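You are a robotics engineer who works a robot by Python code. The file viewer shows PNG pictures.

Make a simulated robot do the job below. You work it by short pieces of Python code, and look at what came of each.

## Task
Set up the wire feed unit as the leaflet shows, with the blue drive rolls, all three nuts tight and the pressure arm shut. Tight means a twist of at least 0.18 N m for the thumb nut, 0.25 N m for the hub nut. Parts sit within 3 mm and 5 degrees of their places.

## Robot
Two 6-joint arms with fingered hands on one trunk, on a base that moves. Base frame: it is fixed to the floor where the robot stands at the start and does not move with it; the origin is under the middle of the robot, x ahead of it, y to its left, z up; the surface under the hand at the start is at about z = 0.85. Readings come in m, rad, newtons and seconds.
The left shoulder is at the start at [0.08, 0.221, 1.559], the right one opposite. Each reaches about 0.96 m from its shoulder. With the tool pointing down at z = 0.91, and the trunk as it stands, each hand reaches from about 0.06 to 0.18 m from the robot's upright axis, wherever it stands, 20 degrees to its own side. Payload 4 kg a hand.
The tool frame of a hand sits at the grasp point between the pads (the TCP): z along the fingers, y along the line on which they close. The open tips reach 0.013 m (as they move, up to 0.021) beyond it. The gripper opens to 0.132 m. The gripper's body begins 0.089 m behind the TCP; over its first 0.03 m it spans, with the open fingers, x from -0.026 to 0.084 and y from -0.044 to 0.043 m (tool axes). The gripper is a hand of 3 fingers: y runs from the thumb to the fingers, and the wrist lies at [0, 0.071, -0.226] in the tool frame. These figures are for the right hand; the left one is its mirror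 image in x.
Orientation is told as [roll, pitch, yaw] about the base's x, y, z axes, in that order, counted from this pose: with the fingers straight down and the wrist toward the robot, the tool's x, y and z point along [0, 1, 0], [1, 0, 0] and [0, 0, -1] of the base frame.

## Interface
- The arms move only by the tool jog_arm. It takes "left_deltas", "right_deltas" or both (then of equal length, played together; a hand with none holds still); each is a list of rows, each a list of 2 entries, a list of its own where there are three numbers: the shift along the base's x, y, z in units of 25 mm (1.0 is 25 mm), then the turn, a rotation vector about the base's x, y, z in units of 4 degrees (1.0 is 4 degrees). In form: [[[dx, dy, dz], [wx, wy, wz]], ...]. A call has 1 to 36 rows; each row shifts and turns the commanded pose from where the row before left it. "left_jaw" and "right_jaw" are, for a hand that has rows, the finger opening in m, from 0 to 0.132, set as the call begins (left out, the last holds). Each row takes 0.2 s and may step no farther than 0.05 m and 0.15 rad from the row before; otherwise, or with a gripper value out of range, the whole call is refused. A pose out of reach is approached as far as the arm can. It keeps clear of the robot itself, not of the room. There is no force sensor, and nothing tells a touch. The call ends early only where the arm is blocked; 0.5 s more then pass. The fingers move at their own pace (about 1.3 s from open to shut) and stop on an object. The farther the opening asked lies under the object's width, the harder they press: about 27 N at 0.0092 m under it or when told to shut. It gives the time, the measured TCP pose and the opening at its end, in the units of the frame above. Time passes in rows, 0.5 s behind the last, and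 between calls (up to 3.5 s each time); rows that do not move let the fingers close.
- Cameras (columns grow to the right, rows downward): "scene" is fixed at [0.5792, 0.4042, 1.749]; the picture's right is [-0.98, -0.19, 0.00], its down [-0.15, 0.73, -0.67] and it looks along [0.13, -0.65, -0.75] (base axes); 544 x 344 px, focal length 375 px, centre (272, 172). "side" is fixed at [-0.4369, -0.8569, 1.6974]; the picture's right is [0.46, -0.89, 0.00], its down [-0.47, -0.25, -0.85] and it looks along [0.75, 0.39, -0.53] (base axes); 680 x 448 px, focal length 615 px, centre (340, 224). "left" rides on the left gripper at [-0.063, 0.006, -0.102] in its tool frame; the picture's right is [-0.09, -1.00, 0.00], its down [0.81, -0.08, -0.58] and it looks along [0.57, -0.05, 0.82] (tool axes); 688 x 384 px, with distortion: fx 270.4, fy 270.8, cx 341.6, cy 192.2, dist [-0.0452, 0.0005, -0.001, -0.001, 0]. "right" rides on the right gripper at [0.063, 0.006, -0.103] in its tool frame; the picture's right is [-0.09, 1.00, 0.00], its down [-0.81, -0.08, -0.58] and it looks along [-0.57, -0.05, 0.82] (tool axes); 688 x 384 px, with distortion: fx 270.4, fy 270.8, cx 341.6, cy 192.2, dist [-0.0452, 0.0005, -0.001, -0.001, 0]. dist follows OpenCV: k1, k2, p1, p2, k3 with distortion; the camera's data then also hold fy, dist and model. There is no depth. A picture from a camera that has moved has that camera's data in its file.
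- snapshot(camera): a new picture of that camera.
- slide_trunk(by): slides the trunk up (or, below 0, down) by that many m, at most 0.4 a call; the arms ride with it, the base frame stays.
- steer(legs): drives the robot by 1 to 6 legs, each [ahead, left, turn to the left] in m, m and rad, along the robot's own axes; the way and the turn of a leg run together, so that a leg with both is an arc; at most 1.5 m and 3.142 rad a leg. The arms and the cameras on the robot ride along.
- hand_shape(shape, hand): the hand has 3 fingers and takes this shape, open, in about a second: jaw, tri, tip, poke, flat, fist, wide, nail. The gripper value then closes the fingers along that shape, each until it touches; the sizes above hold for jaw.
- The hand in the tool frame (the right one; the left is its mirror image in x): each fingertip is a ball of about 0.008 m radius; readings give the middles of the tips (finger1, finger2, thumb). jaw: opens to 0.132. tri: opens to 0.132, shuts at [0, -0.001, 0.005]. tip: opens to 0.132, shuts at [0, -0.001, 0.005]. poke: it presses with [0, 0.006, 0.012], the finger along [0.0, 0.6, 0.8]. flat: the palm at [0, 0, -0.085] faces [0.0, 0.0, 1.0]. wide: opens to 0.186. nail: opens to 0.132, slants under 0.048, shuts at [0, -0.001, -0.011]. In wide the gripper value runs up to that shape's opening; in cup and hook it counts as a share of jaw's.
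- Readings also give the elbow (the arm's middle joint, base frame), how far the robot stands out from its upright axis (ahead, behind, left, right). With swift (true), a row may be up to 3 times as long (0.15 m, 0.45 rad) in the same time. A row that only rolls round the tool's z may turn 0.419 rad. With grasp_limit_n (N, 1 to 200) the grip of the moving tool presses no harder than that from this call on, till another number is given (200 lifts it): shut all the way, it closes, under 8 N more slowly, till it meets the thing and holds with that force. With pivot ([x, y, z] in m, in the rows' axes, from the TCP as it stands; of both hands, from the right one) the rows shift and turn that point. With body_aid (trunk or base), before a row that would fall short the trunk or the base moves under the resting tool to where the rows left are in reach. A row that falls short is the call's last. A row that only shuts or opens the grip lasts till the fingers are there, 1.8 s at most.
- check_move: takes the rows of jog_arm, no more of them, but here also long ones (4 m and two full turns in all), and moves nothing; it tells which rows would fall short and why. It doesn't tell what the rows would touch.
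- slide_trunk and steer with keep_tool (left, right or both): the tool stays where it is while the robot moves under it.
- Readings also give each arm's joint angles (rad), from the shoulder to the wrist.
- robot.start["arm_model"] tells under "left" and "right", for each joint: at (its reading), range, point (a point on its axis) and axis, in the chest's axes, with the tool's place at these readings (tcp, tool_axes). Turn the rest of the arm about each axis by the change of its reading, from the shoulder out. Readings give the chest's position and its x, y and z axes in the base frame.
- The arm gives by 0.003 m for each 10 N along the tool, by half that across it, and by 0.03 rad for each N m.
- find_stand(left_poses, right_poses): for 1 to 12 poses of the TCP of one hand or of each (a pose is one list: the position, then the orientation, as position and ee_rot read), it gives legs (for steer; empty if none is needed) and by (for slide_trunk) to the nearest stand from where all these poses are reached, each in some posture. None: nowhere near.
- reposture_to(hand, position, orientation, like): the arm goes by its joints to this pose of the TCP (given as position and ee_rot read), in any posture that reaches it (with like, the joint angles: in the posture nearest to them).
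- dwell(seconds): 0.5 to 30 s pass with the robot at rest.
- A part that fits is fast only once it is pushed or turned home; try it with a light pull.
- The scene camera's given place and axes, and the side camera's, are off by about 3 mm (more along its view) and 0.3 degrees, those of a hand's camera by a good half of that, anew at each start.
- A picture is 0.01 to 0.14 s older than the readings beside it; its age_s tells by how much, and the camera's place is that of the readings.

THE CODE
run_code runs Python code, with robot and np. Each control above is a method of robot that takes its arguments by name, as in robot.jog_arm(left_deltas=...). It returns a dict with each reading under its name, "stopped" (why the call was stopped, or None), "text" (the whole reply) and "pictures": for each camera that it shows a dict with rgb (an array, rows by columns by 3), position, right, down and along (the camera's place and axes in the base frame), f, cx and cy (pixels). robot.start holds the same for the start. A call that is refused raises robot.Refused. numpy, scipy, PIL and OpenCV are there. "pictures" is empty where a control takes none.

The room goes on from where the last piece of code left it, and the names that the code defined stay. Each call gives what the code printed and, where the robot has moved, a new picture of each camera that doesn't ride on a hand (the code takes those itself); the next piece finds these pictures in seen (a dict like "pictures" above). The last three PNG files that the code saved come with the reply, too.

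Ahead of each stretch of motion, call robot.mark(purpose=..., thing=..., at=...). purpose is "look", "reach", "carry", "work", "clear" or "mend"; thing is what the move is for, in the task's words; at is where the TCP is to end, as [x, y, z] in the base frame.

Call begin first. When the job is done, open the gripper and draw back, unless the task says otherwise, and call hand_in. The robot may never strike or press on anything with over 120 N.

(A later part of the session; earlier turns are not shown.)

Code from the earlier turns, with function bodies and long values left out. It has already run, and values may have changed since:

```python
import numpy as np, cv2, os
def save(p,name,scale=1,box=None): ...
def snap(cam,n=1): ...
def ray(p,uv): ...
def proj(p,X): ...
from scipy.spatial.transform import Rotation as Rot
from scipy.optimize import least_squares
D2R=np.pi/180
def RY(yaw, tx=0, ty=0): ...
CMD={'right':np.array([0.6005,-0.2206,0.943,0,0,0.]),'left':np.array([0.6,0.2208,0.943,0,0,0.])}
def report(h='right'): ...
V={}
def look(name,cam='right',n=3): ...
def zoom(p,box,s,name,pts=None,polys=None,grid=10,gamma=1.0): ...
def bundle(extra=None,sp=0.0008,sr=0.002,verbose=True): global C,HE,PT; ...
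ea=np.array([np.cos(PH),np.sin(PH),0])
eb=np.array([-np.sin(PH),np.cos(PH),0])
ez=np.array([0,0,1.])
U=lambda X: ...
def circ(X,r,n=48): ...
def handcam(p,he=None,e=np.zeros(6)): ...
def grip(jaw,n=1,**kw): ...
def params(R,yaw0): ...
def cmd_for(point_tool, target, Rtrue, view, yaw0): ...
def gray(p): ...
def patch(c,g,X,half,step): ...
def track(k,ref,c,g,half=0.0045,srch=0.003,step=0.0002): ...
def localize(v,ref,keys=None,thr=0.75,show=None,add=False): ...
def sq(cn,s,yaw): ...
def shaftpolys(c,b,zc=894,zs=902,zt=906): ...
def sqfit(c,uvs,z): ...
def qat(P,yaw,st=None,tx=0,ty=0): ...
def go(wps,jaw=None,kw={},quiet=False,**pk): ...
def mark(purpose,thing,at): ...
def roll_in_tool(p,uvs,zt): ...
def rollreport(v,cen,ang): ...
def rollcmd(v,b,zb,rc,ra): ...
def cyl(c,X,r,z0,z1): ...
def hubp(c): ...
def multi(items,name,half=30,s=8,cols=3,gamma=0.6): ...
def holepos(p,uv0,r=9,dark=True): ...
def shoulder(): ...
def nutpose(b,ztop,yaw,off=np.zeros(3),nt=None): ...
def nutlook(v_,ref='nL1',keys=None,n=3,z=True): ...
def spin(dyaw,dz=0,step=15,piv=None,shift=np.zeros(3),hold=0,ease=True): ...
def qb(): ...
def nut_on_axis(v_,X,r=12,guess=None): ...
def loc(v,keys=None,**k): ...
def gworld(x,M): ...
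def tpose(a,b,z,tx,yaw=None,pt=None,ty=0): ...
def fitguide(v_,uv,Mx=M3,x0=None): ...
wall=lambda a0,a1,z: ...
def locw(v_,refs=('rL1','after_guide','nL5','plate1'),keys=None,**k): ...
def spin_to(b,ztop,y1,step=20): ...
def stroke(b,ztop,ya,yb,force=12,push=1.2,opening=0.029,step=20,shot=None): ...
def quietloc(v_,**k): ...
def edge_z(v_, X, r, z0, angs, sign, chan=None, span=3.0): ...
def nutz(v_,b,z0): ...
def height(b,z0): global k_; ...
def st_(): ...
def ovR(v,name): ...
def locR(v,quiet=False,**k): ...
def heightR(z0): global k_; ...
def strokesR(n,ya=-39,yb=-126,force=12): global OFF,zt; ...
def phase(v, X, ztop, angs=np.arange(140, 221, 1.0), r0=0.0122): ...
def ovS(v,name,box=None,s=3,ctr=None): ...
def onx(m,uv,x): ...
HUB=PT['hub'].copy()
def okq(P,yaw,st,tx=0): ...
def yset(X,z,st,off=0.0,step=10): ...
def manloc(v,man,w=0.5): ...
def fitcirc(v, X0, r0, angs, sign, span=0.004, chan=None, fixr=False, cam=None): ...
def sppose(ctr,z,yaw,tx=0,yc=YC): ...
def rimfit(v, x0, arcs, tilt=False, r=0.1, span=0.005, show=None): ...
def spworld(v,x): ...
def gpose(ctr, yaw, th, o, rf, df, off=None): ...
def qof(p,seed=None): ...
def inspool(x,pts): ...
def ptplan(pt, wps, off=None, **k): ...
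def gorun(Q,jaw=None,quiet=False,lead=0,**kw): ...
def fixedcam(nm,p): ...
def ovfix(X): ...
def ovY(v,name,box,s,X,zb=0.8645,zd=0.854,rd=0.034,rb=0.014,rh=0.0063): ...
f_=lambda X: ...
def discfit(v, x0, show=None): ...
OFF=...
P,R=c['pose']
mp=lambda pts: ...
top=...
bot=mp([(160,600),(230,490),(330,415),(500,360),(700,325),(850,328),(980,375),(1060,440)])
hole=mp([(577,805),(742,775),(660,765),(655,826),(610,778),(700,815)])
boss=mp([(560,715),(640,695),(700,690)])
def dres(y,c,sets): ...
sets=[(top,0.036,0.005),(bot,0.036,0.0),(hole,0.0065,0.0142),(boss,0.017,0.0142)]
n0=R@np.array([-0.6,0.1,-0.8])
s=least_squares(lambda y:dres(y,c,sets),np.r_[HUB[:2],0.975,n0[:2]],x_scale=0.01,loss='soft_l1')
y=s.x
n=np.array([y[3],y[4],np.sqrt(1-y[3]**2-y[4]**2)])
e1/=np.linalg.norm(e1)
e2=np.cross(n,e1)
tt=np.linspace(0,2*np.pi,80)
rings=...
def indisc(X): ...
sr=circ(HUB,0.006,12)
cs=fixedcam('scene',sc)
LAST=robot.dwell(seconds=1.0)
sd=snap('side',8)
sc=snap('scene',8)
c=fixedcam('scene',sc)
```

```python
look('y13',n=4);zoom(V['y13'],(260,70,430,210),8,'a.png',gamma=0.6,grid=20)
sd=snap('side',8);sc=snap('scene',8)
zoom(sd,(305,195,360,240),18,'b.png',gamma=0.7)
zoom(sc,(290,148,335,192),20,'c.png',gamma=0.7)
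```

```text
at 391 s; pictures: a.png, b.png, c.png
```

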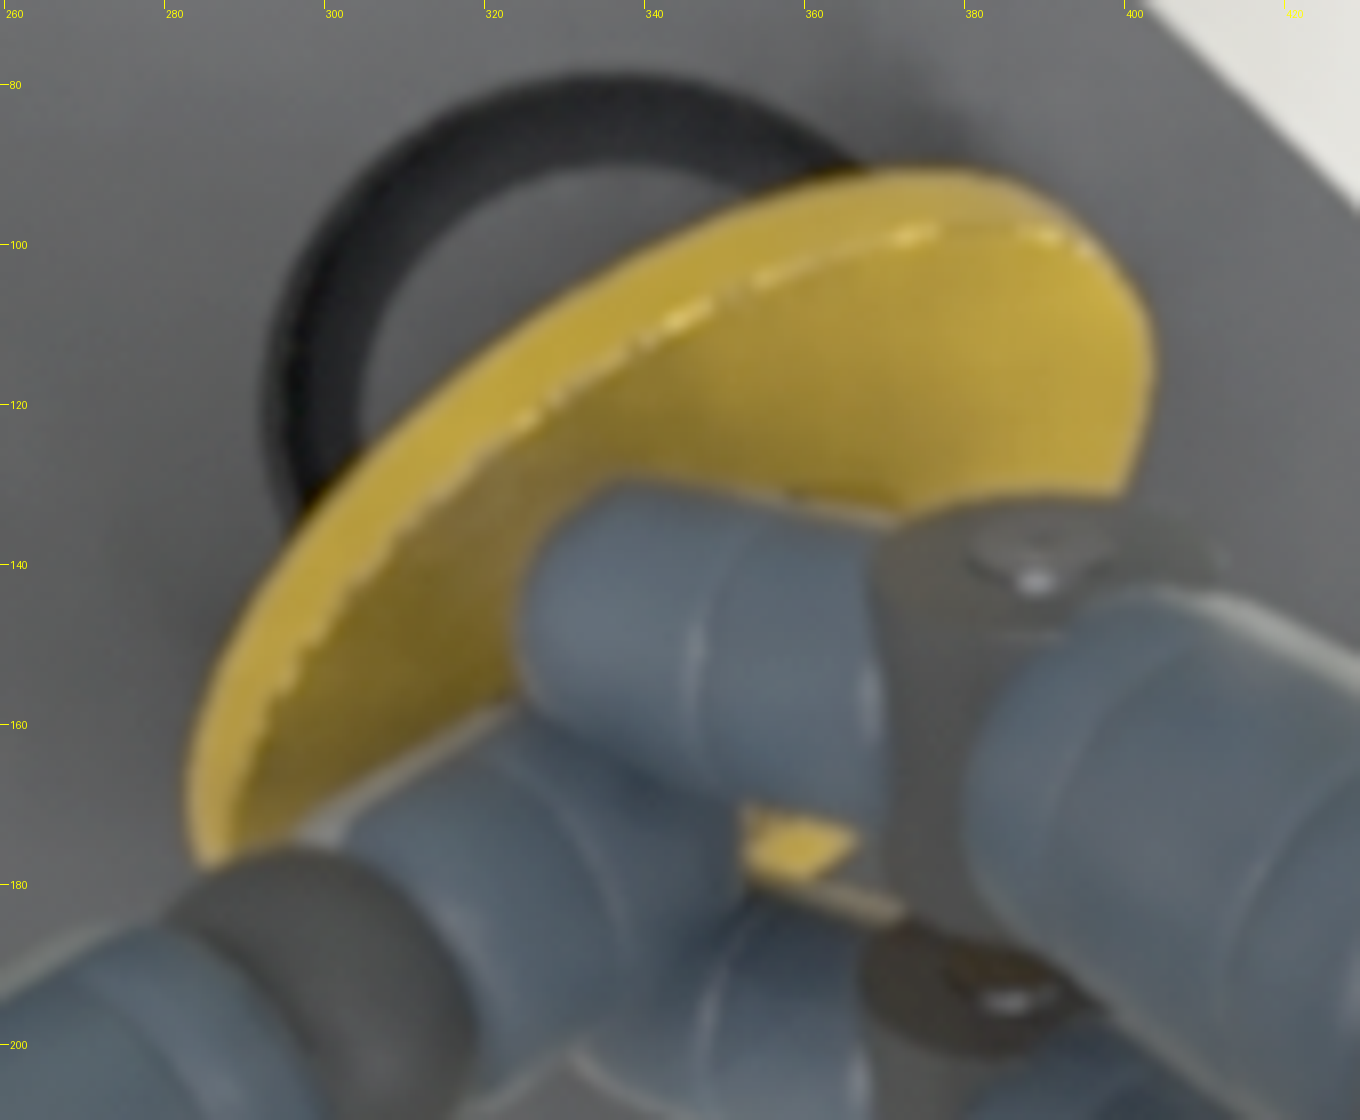

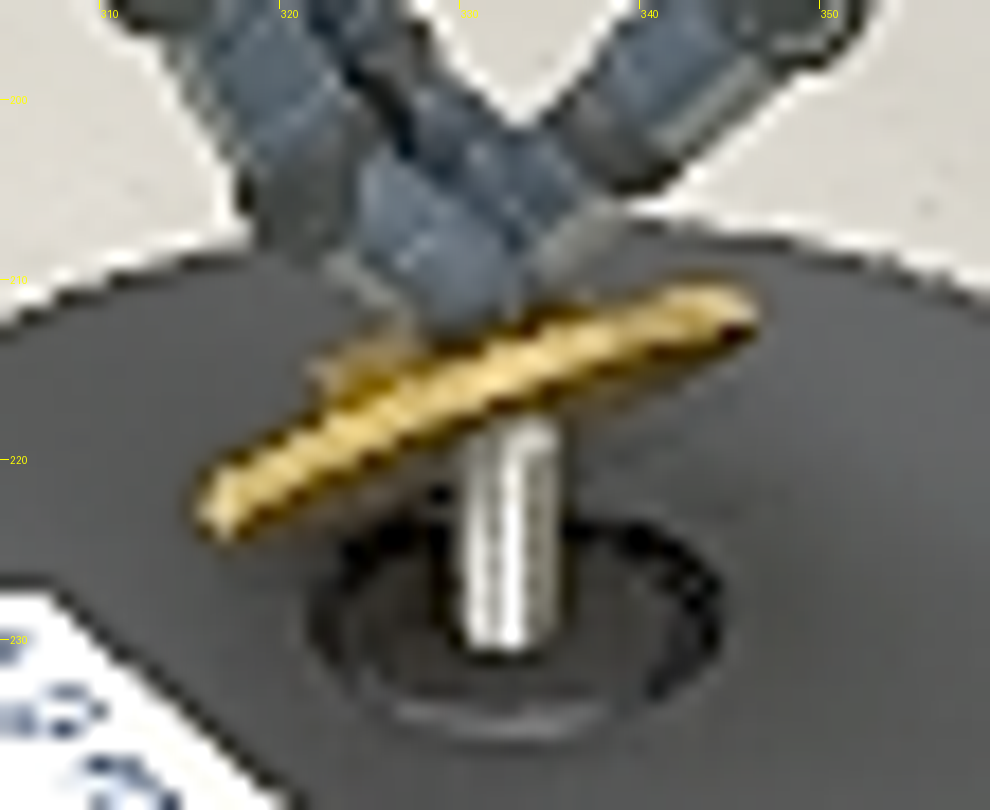

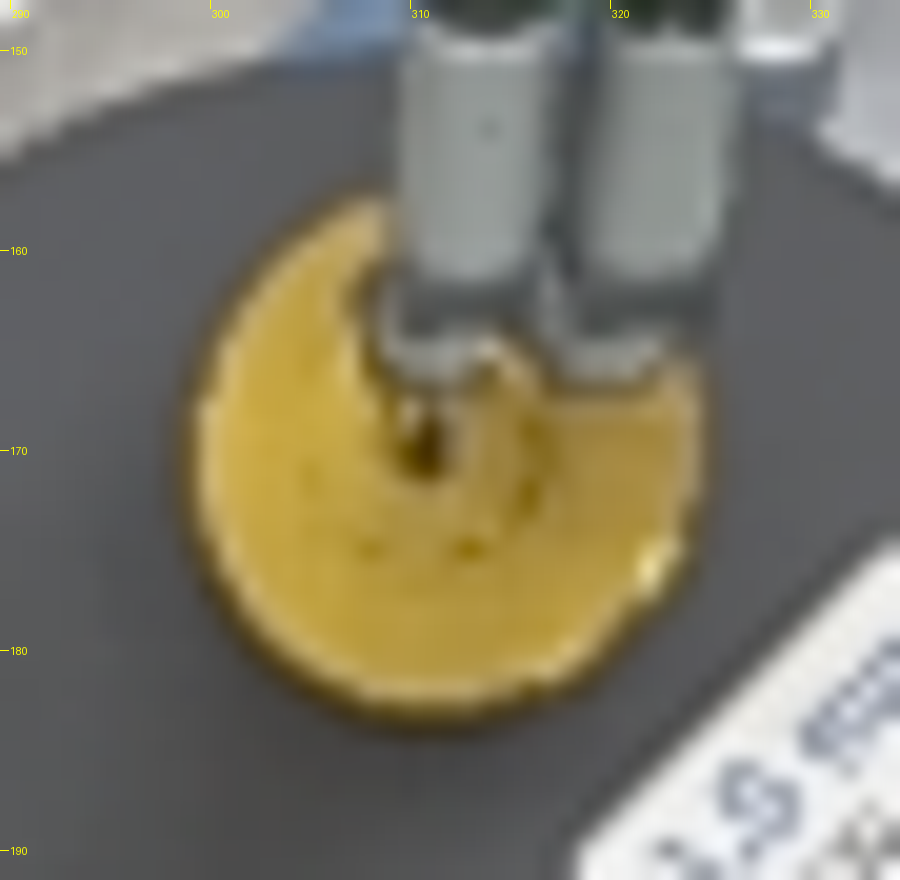

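```python
c=manloc('y13',{'pivot':(108.3,16.2),'lfBL':(191.3,173),'baFL':(539.5,70),'red2':(265.5,319.5),'red1':(369.5,364)});P,R=c['pose']
mp=lambda pts:np.array([(260+u/8-.5,70+v/8-.5) for u,v in pts])
top=mp([(225,830),(282,685),(355,575),(440,490),(525,418),(680,320),(770,277),(910,237),(1040,235),(1090,252),(1150,340),(1128,480)])
bot=mp([(188,800),(220,660),(300,525),(400,425),(550,305),(700,218),(830,175),(940,166),(1020,182)])
cs=fixedcam('scene',sc);stop=np.array([(290+u/20-.5,148+v/20-.5) for u,v in ((365,195),(265,262),(205,370),(192,460),(215,570),(290,665),(430,718),(570,680),(670,580),(705,450))])
sets=[(top,0.036,0.005),(bot,0.036,0.0)]
n0=eb*0.7+ez*0.7
s=least_squares(lambda y:np.r_[dres(y,c,sets),0.4*dres(y,cs,[(stop,0.036,0.005)])],np.r_[HUB[:2]+0.005,0.967,n0[:2]],x_scale=0.01,loss='soft_l1');y=s.x;n=np.array([y[3],y[4],np.sqrt(1-y[3]**2-y[4]**2)])
print('bottom centre U',U(y[:3]).round(1),'hub',U(HUB).round(1),'tilt',np.degrees(np.arccos(n[2])).round(1),'n in U',np.array([n@ea,n@eb,n[2]]).round(2),'downhill dir',np.degrees(np.arctan2(n[1],n[0])).round(1),'n tool',(R.T@n).round(2),'ctr tool',(R.T@(y[:3]-P)*1e3).round(1),abs(s.fun).mean())
e1=np.cross(n,ez);e1/=np.linalg.norm(e1);e2=np.cross(n,e1)
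rings=[y[:3]+n*h_+r_*(np.outer(np.cos(tt),e1)+np.outer(np.sin(tt),e2)) for r_,h_ in ((0.036,0.005),(0.036,0),(0.0065,0.0142),(0.017,0.0142),(0.0065,0))]
print('lowest',rings[1][:,2].min(),'highest',rings[0][:,2].max());print('tips',[indisc(P+R@np.array(t)) for t in LAST['right_fingertips']])
print('stud rim',[indisc(q) for q in sr[:12:2]])
zoom(V['y13'],(260,70,430,210),8,'a.png',gamma=0.6,grid=20,polys=[proj(c,r_) for r_ in rings]+[proj(c,sr)])
cs=fixedcam('side',sd);zoom(sd,(305,195,360,240),18,'b.png',gamma=0.7,polys=[proj(cs,r_) for r_ in rings]+[proj(cs,sr)])
cs=fixedcam('scene',sc);zoom(sc,(290,148,335,192),20,'c.png',gamma=0.7,polys=[proj(cs,r_) for r_ in rings]+[proj(cs,sr)])
```

```text
y13 {'pivot': array([-0. ,  0.4]), 'lfBL': array([ 0.3, -1.1]), 'baFL': array([ 0.2, -0.5]), 'red2': array([-0.6,  1.1]), 'red1': array([-0.1,  0.3])} corr [-0.5 -0.   1.9] true-cmd [-4.3  0.8 -0.1]
bottom centre U [ 18.6 219.6 967.6] hub [ 18.7 214.8 971. ] tilt 42.3 n in U [-0.01  0.67  0.74] downhill dir 60.7 n tool [-0.47  0.48 -0.74] ctr tool [-2.8  1.5 33.8] 0.3087104450537962
lowest 0.9433887503565631 highest 0.995494111392266
tips [((-10.9, -28.4, 16.4), 30.4), ((6.9, -15.6, 25.9), 17.0), ((0.9, -25.8, 21.3), 25.8)]
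stud rim [((5.2, -3.7, 1.3), 6.4), ((0.1, -1.4, 3.4), 1.4), ((-5.2, -3.6, 1.4), 6.3), ((-5.2, -8.0, -2.6), 9.6), ((-0.1, -10.3, -4.7), 10.3), ((5.1, -8.1, -2.7), 9.6)]
at 391 s; pictures: a.png, b.png, c.png
```

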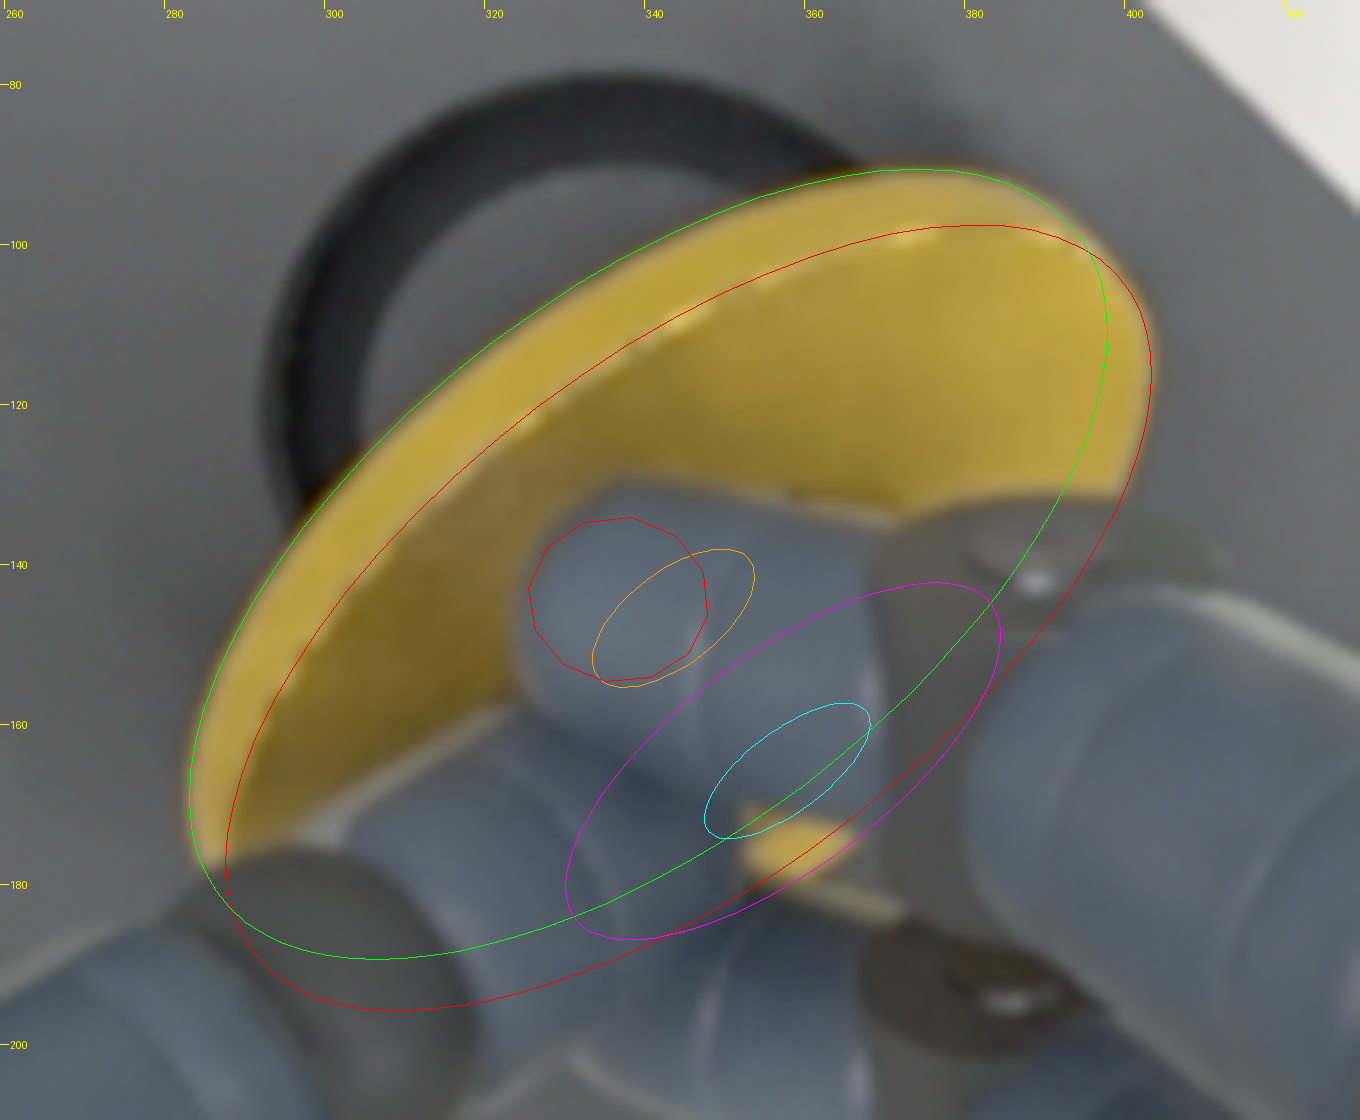

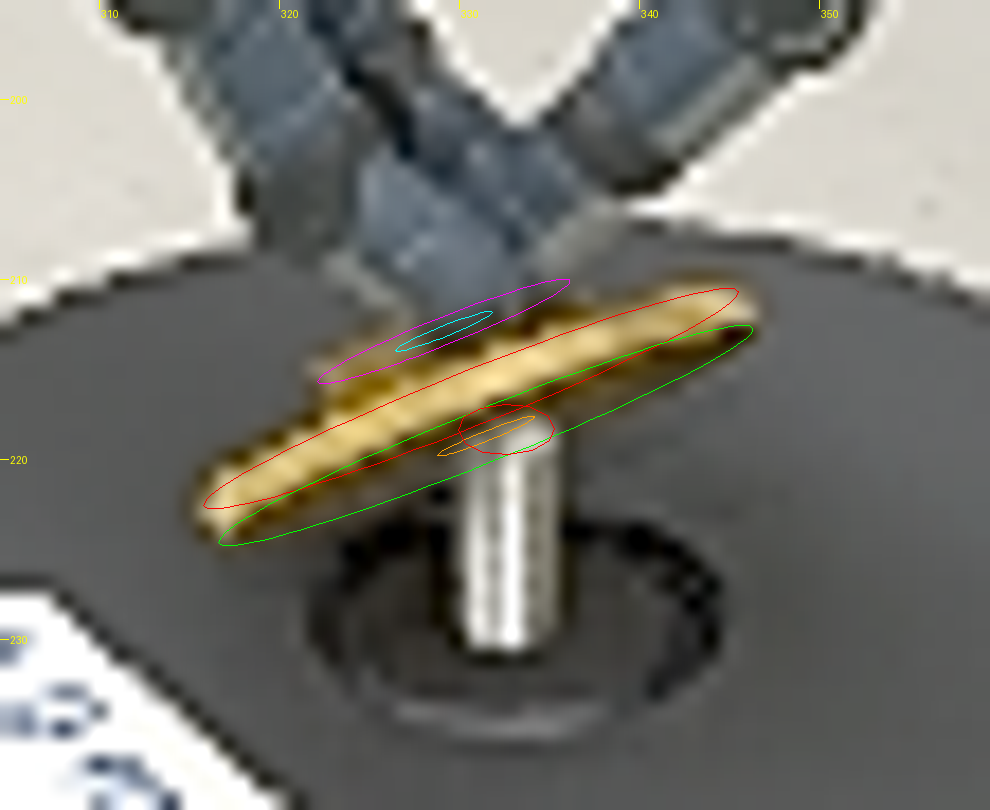

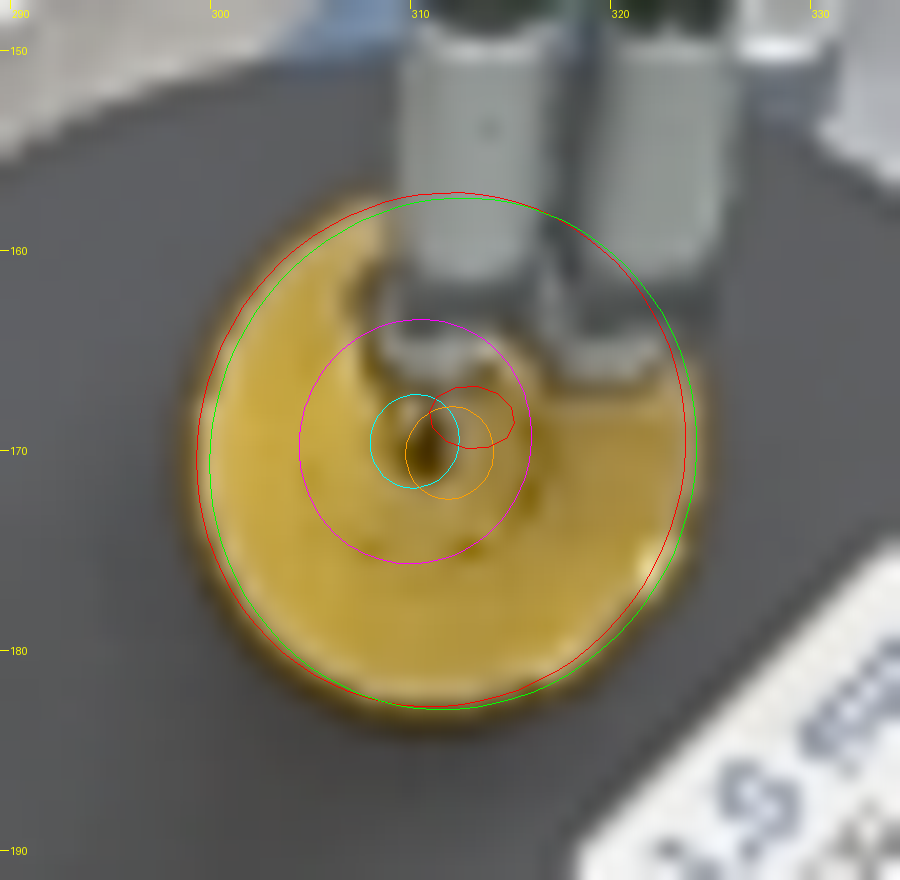

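```python
DC=y[:3].copy();DN=n.copy()
E1=np.cross(DN,ez);E1/=np.linalg.norm(E1);E2=np.cross(DN,E1);print(E1,E2,np.degrees(np.arctan2(E1[1],E1[0])))
def dpose(phi,back=0.0,deep=0.003,off=None,yaw0=130):
    # hand square to the leaning disc; y along the diameter phi deg from the level one; ball centres 'deep' under the rim's middle
    off=OFF if off is None else off
    yv=-E1*np.cos(phi*D2R)+E2*np.sin(phi*D2R);zv=-DN;Rr=np.c_[np.cross(yv,zv),yv,zv]
    Pp=DC+DN*(0.0025-deep+back)-Rr@np.array([0,0.0008,0.0046])
    return np.r_[Pp-off,params(Rr,yaw0)]
for phi in (-10,0,10,20,30,180,170,160,200):
    p_=dpose(phi,yaw0=140-phi);q_,e_=qof(p_);print(phi,p_.round(3),q_.round(2),round(e_,4))
for yaw in (120,130,135,140,145): print(yaw,qof(np.r_[HUB[:2],0.985,yaw,0,0])[0].round(2))
```

```text
[ 0.872  -0.4895  0.    ] [ 0.3623  0.6454 -0.6724] -29.308129092575435
-10 [  0.607  -0.298   0.971 158.128  -6.705  41.818] [ 0.41 -0.33  0.    1.8  -0.86 -1.21 -2.8 ] 0.0
0 [  0.606  -0.298   0.971 150.692   0.     42.254] [ 0.38 -0.31  0.    1.76 -0.98 -1.27 -2.6 ] 0.0
10 [  0.606  -0.298   0.971 143.256   6.705  41.818] [ 0.36 -0.29  0.    1.72 -1.07 -1.35 -2.41] 0.0001
20 [  0.606  -0.298   0.971 135.614  13.296  40.487] [ 0.34 -0.26  0.    1.68 -1.15 -1.44 -2.23] 0.0
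30 [  0.606  -0.298   0.971 127.553  19.646  38.194] [ 0.33 -0.24  0.    1.63 -1.21 -1.54 -2.07] 0.0
180 [  0.605  -0.297   0.971 -29.308   0.    -42.254] [ 0.59  0.01  0.    1.45 -0.34 -2.39  0.54] 0.0
170 [  0.605  -0.297   0.971 -21.872   6.705 -41.818] [ 0.57  0.03  0.    1.42 -0.46 -2.43  0.34] 0.0
160 [  0.605  -0.297   0.971 -14.231  13.296 -40.487] [ 0.55  0.03  0.    1.38 -0.58 -2.44  0.13] 0.0
200 [  0.605  -0.297   0.971 -44.386 -13.296 -40.487] [ 0.63 -0.02  0.    1.54 -0.16 -2.29  0.9 ] 0.0001
120 [ 0.89 -0.44  0.    2.07 -0.45 -1.08 -2.4 ]
130 [ 0.94 -0.46  0.    2.08 -0.32 -0.99 -2.64]
135 [ 0.97 -0.46  0.    2.08 -0.24 -0.96 -2.78]
140 [ 0.99 -0.47  0.    2.08 -0.15 -0.94 -2.91]
145 [ 1.02 -0.47  0.    2.09 -0.06 -0.92 -3.06]
at 391 s; pictures: none, as the robot has not moved
```

```python
OFF=np.array([-4.0,0.6,-0.5])*1e-3
Tg=dpose(6,yaw0=146);Tp=dpose(6,back=0.035,yaw0=146)
mark('mend','yellow disc',Tg[:3]+OFF)
c0=CMD['right'].copy();T=c0.copy();T[2]+=0.017
go([T],v=0.012,quiet=True)
w1=np.r_[T[:3]+eb*0.012+ez*0.002,122,1.5,15]
go([w1,Tp],jaw=0.088,v=0.02,w=6.5)
look('y14',n=4);save(V['y14'],'a.png',2)
```

```text
t 394.5 stopped None | cmd [  0.6194  -0.2782   0.9971 146.2435   4.0305  42.0973] 
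  err mm [-1.6  0.6  0. ] deg [ 0.49  0.04 -0.11] open 0.0873 chest [0.1924, 0.0034, 1.5832] 
  q [0.305, -0.281, 0.0, 1.812, -1.012, -1.412, -2.52] tips [[0.0123, 0.0522, 0.005], [-0.0123, 0.0523, 0.0051], [-0.0002, -0.0534, 0.0038]]
at 394 s; pictures: scene, side, a.png
```

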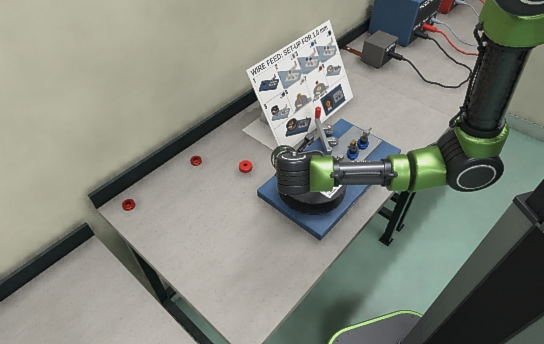

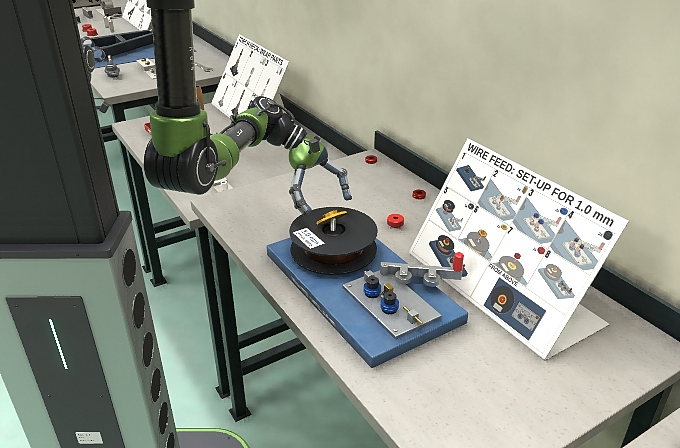

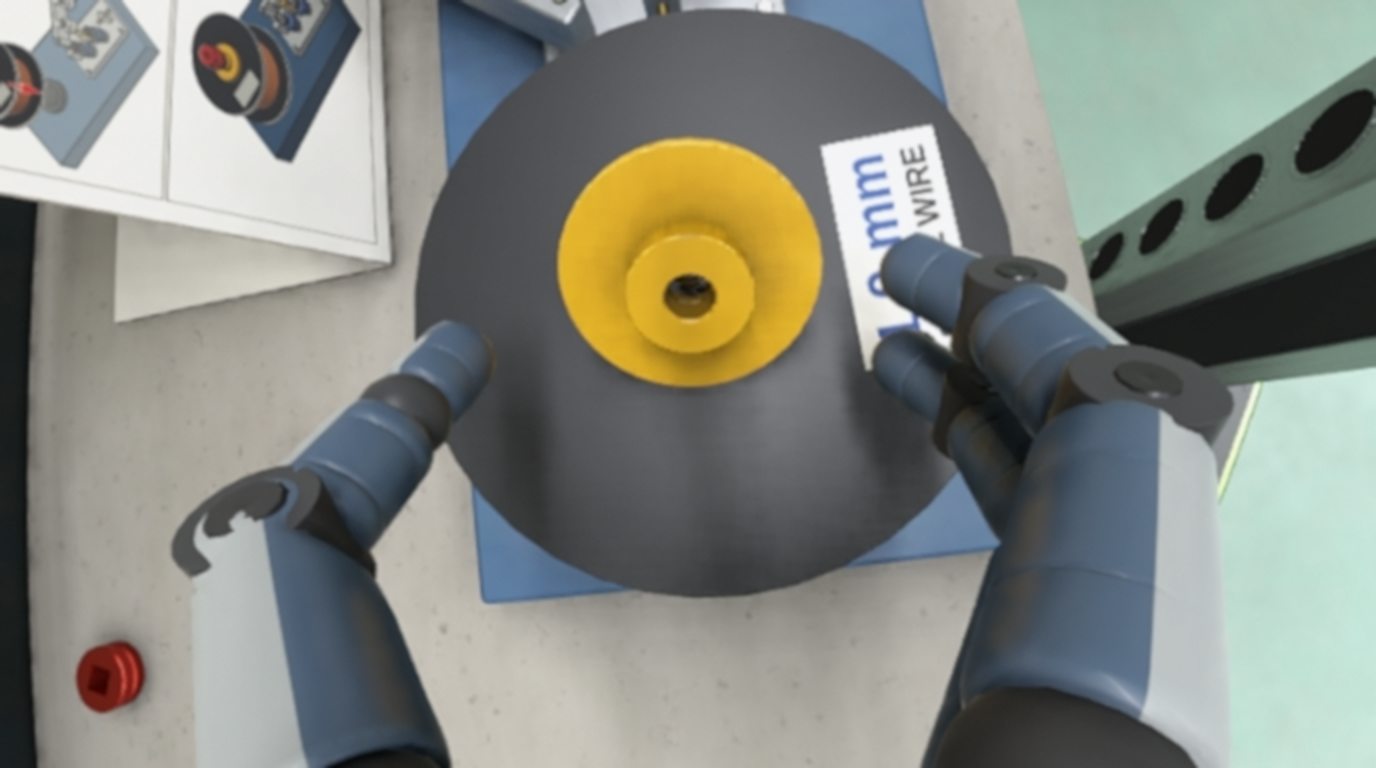

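```python
xa=discfit('y14',[-0.001,0.002,0.027,0,0],show='a.png')
C['y14']=handcam(V['y14']);P,R=C['y14']['pose']
c0=CMD['right'].copy();Rc=RY(*c0[3:]);Rn=Rc@Rot.from_rotvec([xa[3],xa[4],0]).as_matrix()
BT=np.array([0,0.0008,-0.0100])
T=np.r_[c0[:3]+Rc@xa[:3]-Rn@BT,params(Rn,c0[3])];print(T,Tg)
for t_ in ([0.012,0.052,0.005],[-0.012,0.052,0.005],[0,-0.053,0.004]): print(U(T[:3]+(P-c0[:3])+Rn@np.array(t_)).round(1))
if abs(xa[3:]).max()<0.08:
    go([T],v=0.009)
    look('y15',n=4);xb=discfit('y15',[*BT,0,0],show='b.png')
```

```text
y14 boss top [ 0.5  2.1 25.6] tilt [-0.5  1.2] 95 0.08
[  0.6062  -0.2988   0.9711 145.8768   3.6341  43.3134] [  0.6079  -0.2988   0.9712 146.2435   4.0305  42.0973]
[-33.4 213.6 972.5]
[-31.3 231.  956. ]
[ 72.2 216.4 971.6]
t 395.8 stopped None | cmd [  0.6062  -0.2988   0.9711 145.8768   3.6341  43.3134] 
  err mm [-4.5  0.4  0.2] deg [ 0.04 -0.14 -0.05] open 0.0873 chest [0.1923, 0.0033, 1.5832] 
  q [0.367, -0.297, 0.0, 1.735, -1.042, -1.332, -2.48] tips [[0.0123, 0.0522, 0.005], [-0.0123, 0.0523, 0.0051], [-0.0002, -0.0534, 0.0038]]
y15 boss top [  0.2   0.2 -11. ] tilt [-0.1 -0.2] 95 0.07
at 396 s; pictures: scene, side, a.png, b.png
```

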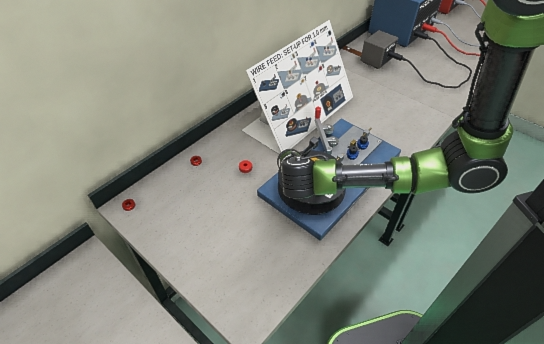

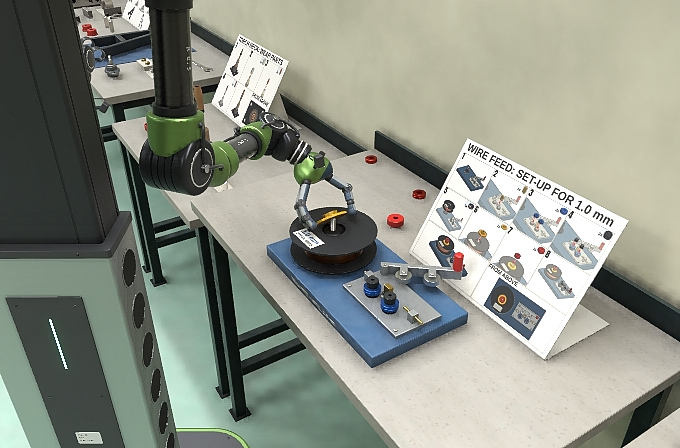

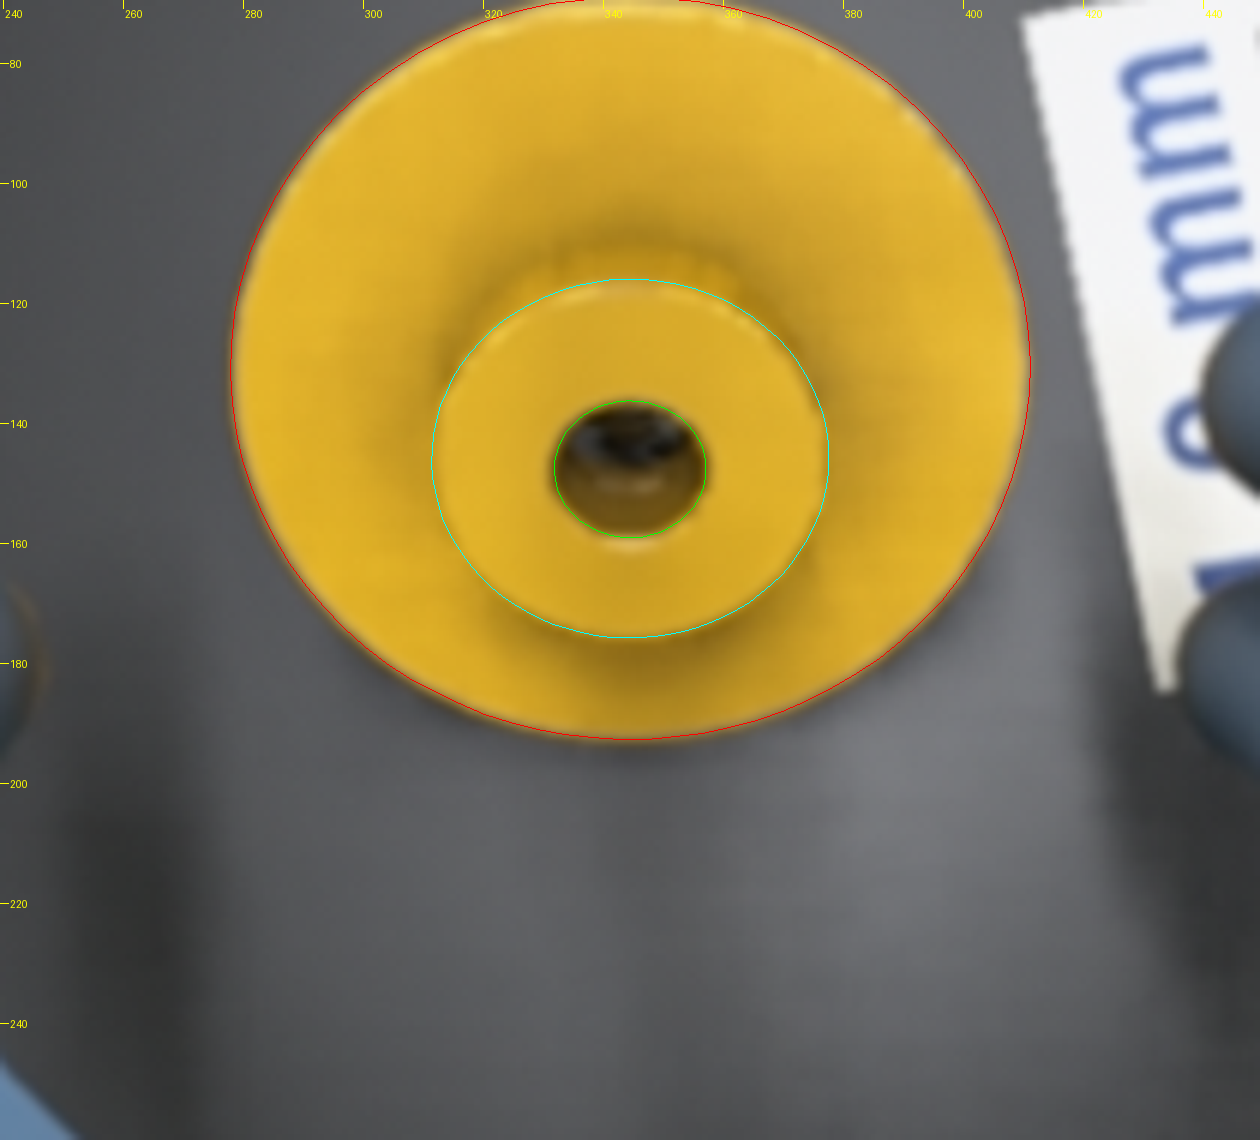

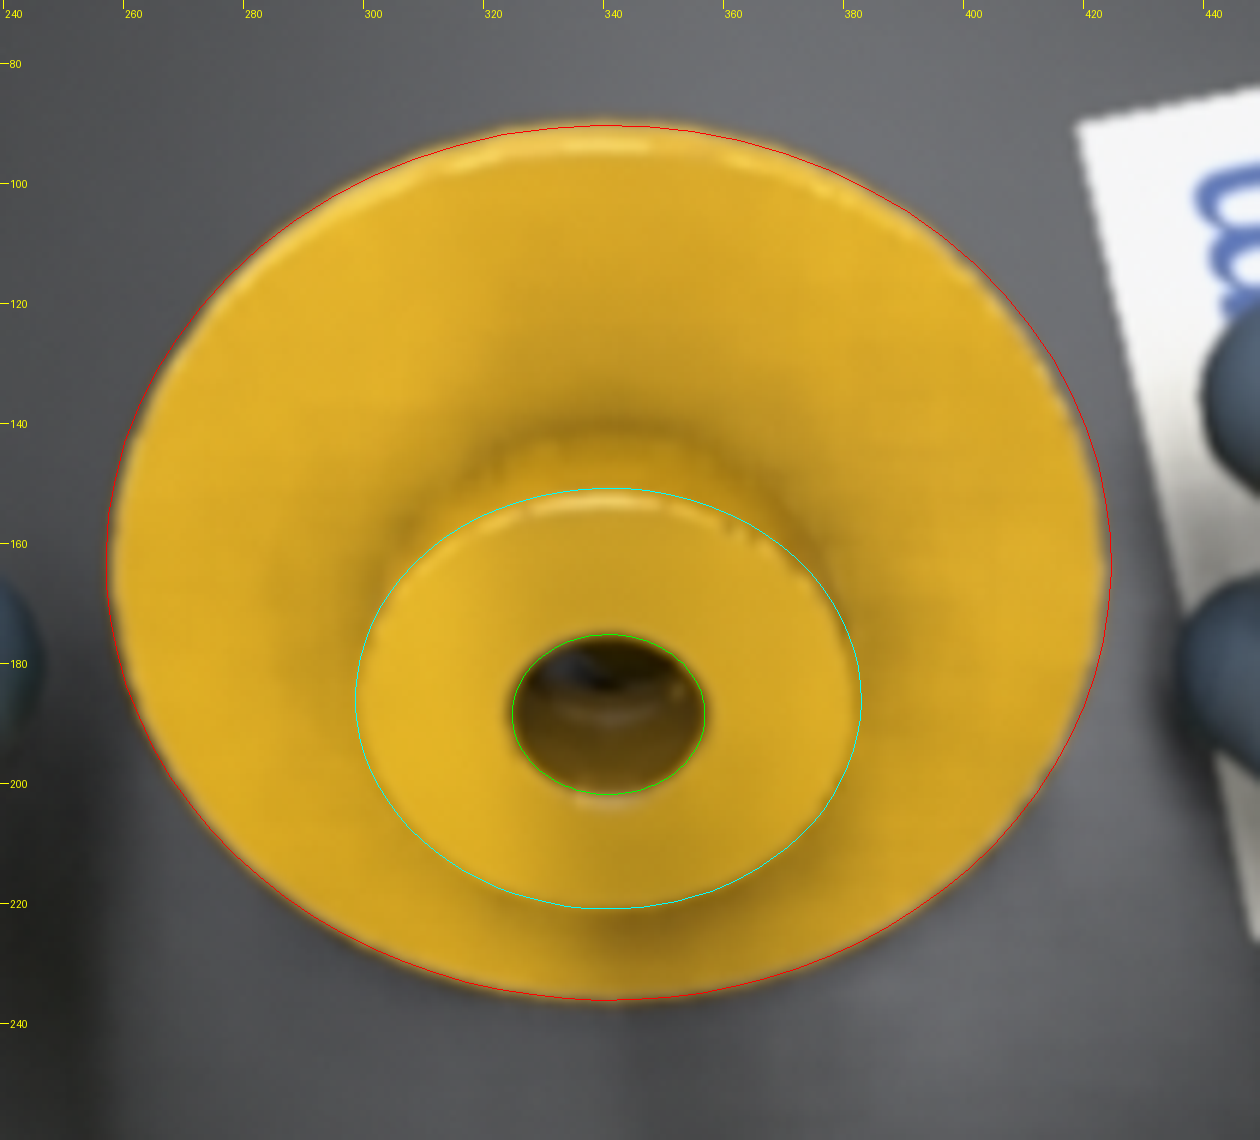

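```python
grip(0.055,grasp_limit_n=8,quiet=True);st_()
look('y16',n=4);xc=discfit('y16',xb,show='a.png')
```

```text
yaw 145.9 rot err [ 0.19 -0.03  0.01] open 0.0467 err [-4.3  0.4  0.3] [[0.0119, 0.0304, 0.005], [-0.0128, 0.0309, 0.0057], [0.0001, -0.03, 0.003]] [0.367, -0.297, 0.0, 1.735, -1.042, -1.332, -2.48] None
y16 boss top [  0.8   0.  -11.4] tilt [-0.2 -0.1] 17 0.81
at 397 s; pictures: scene, side, a.png
```

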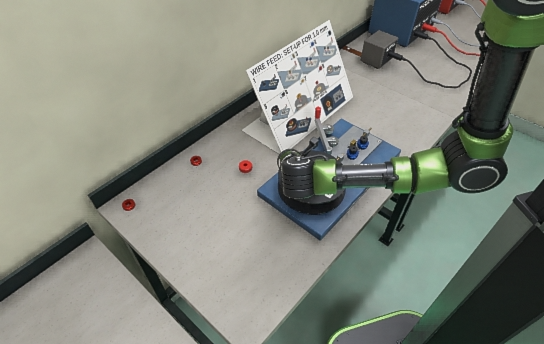

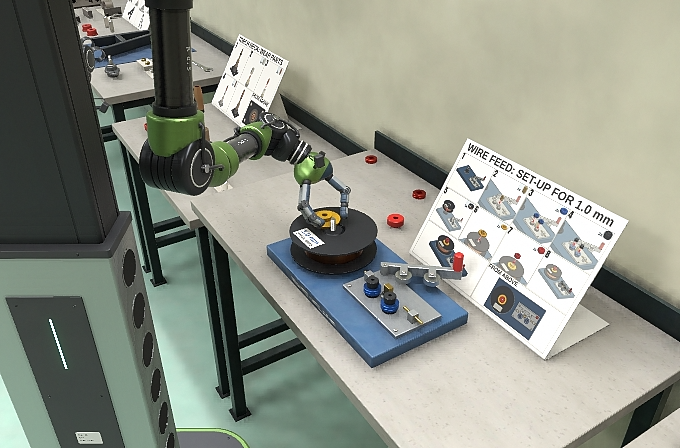

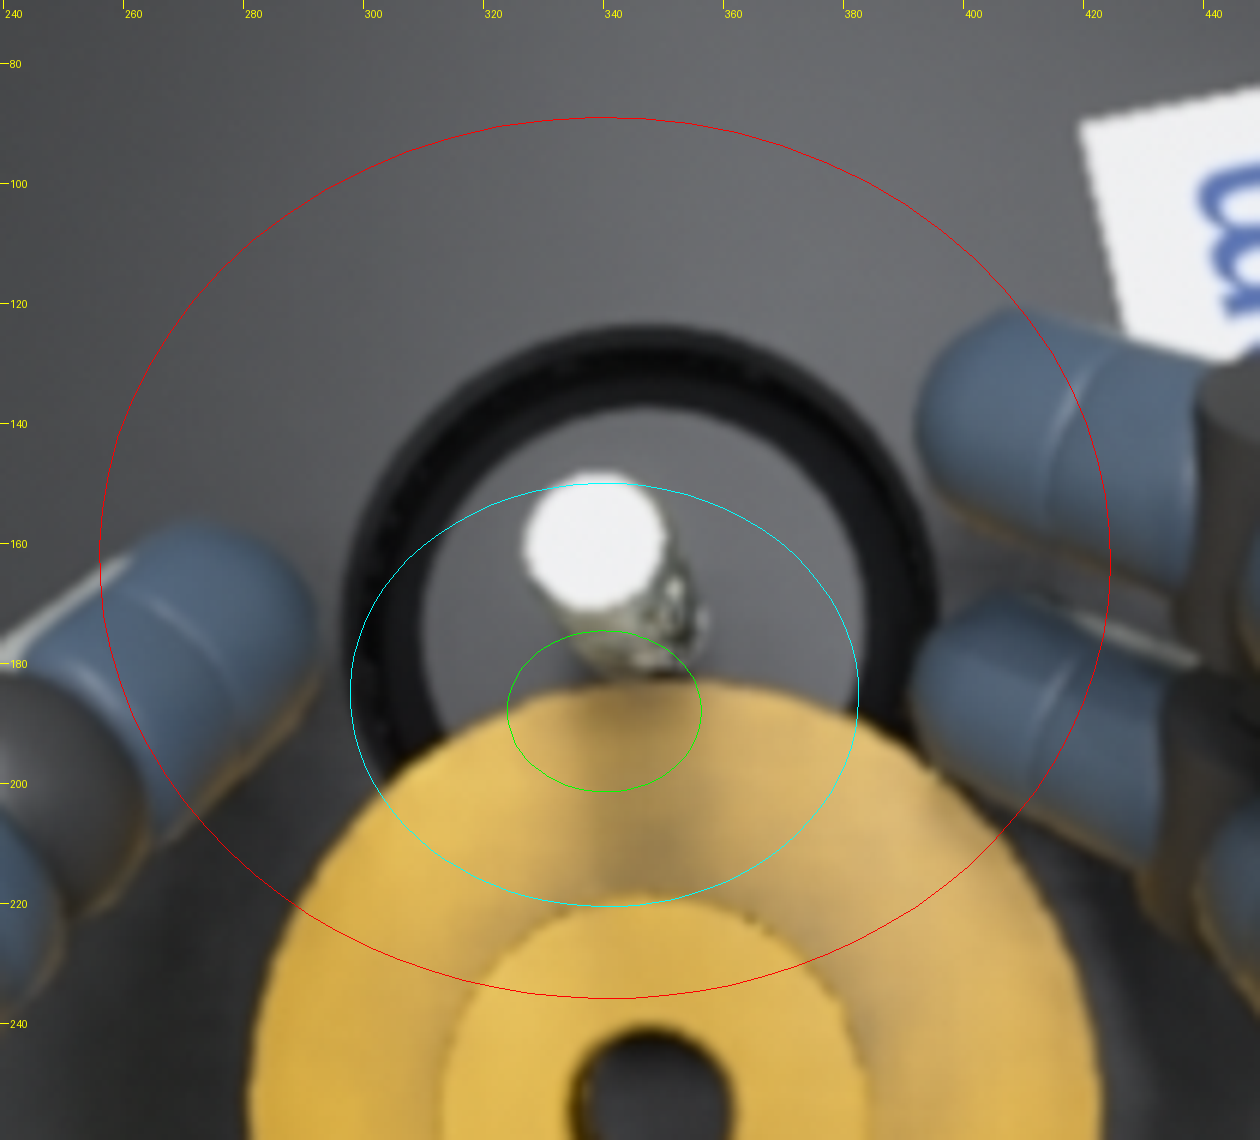

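```python
LAST=robot.dwell(seconds=0.5);report()
look('y17',n=4);save(V['y17'],'a.png',2)
sd=snap('side',8);c=fixedcam('side',sd);zoom(sd,(280,170,385,265),10,'b.png',gamma=0.7,pts=[proj(c,HUB)])
```

```text
t 397.9 stopped None | cmd [  0.6062  -0.2988   0.9711 145.8768   3.6341  43.3134] 
  err mm [-4.3  0.4  0.3] deg [ 0.19 -0.03  0.01] open 0.0545 chest [0.1923, 0.0033, 1.5832] 
  q [0.367, -0.297, 0.0, 1.735, -1.042, -1.332, -2.48] tips [[0.0124, 0.0344, 0.0059], [-0.0125, 0.0354, 0.0052], [0.0, -0.0364, 0.0051]]
at 398 s; pictures: scene, side, a.png, b.png
```

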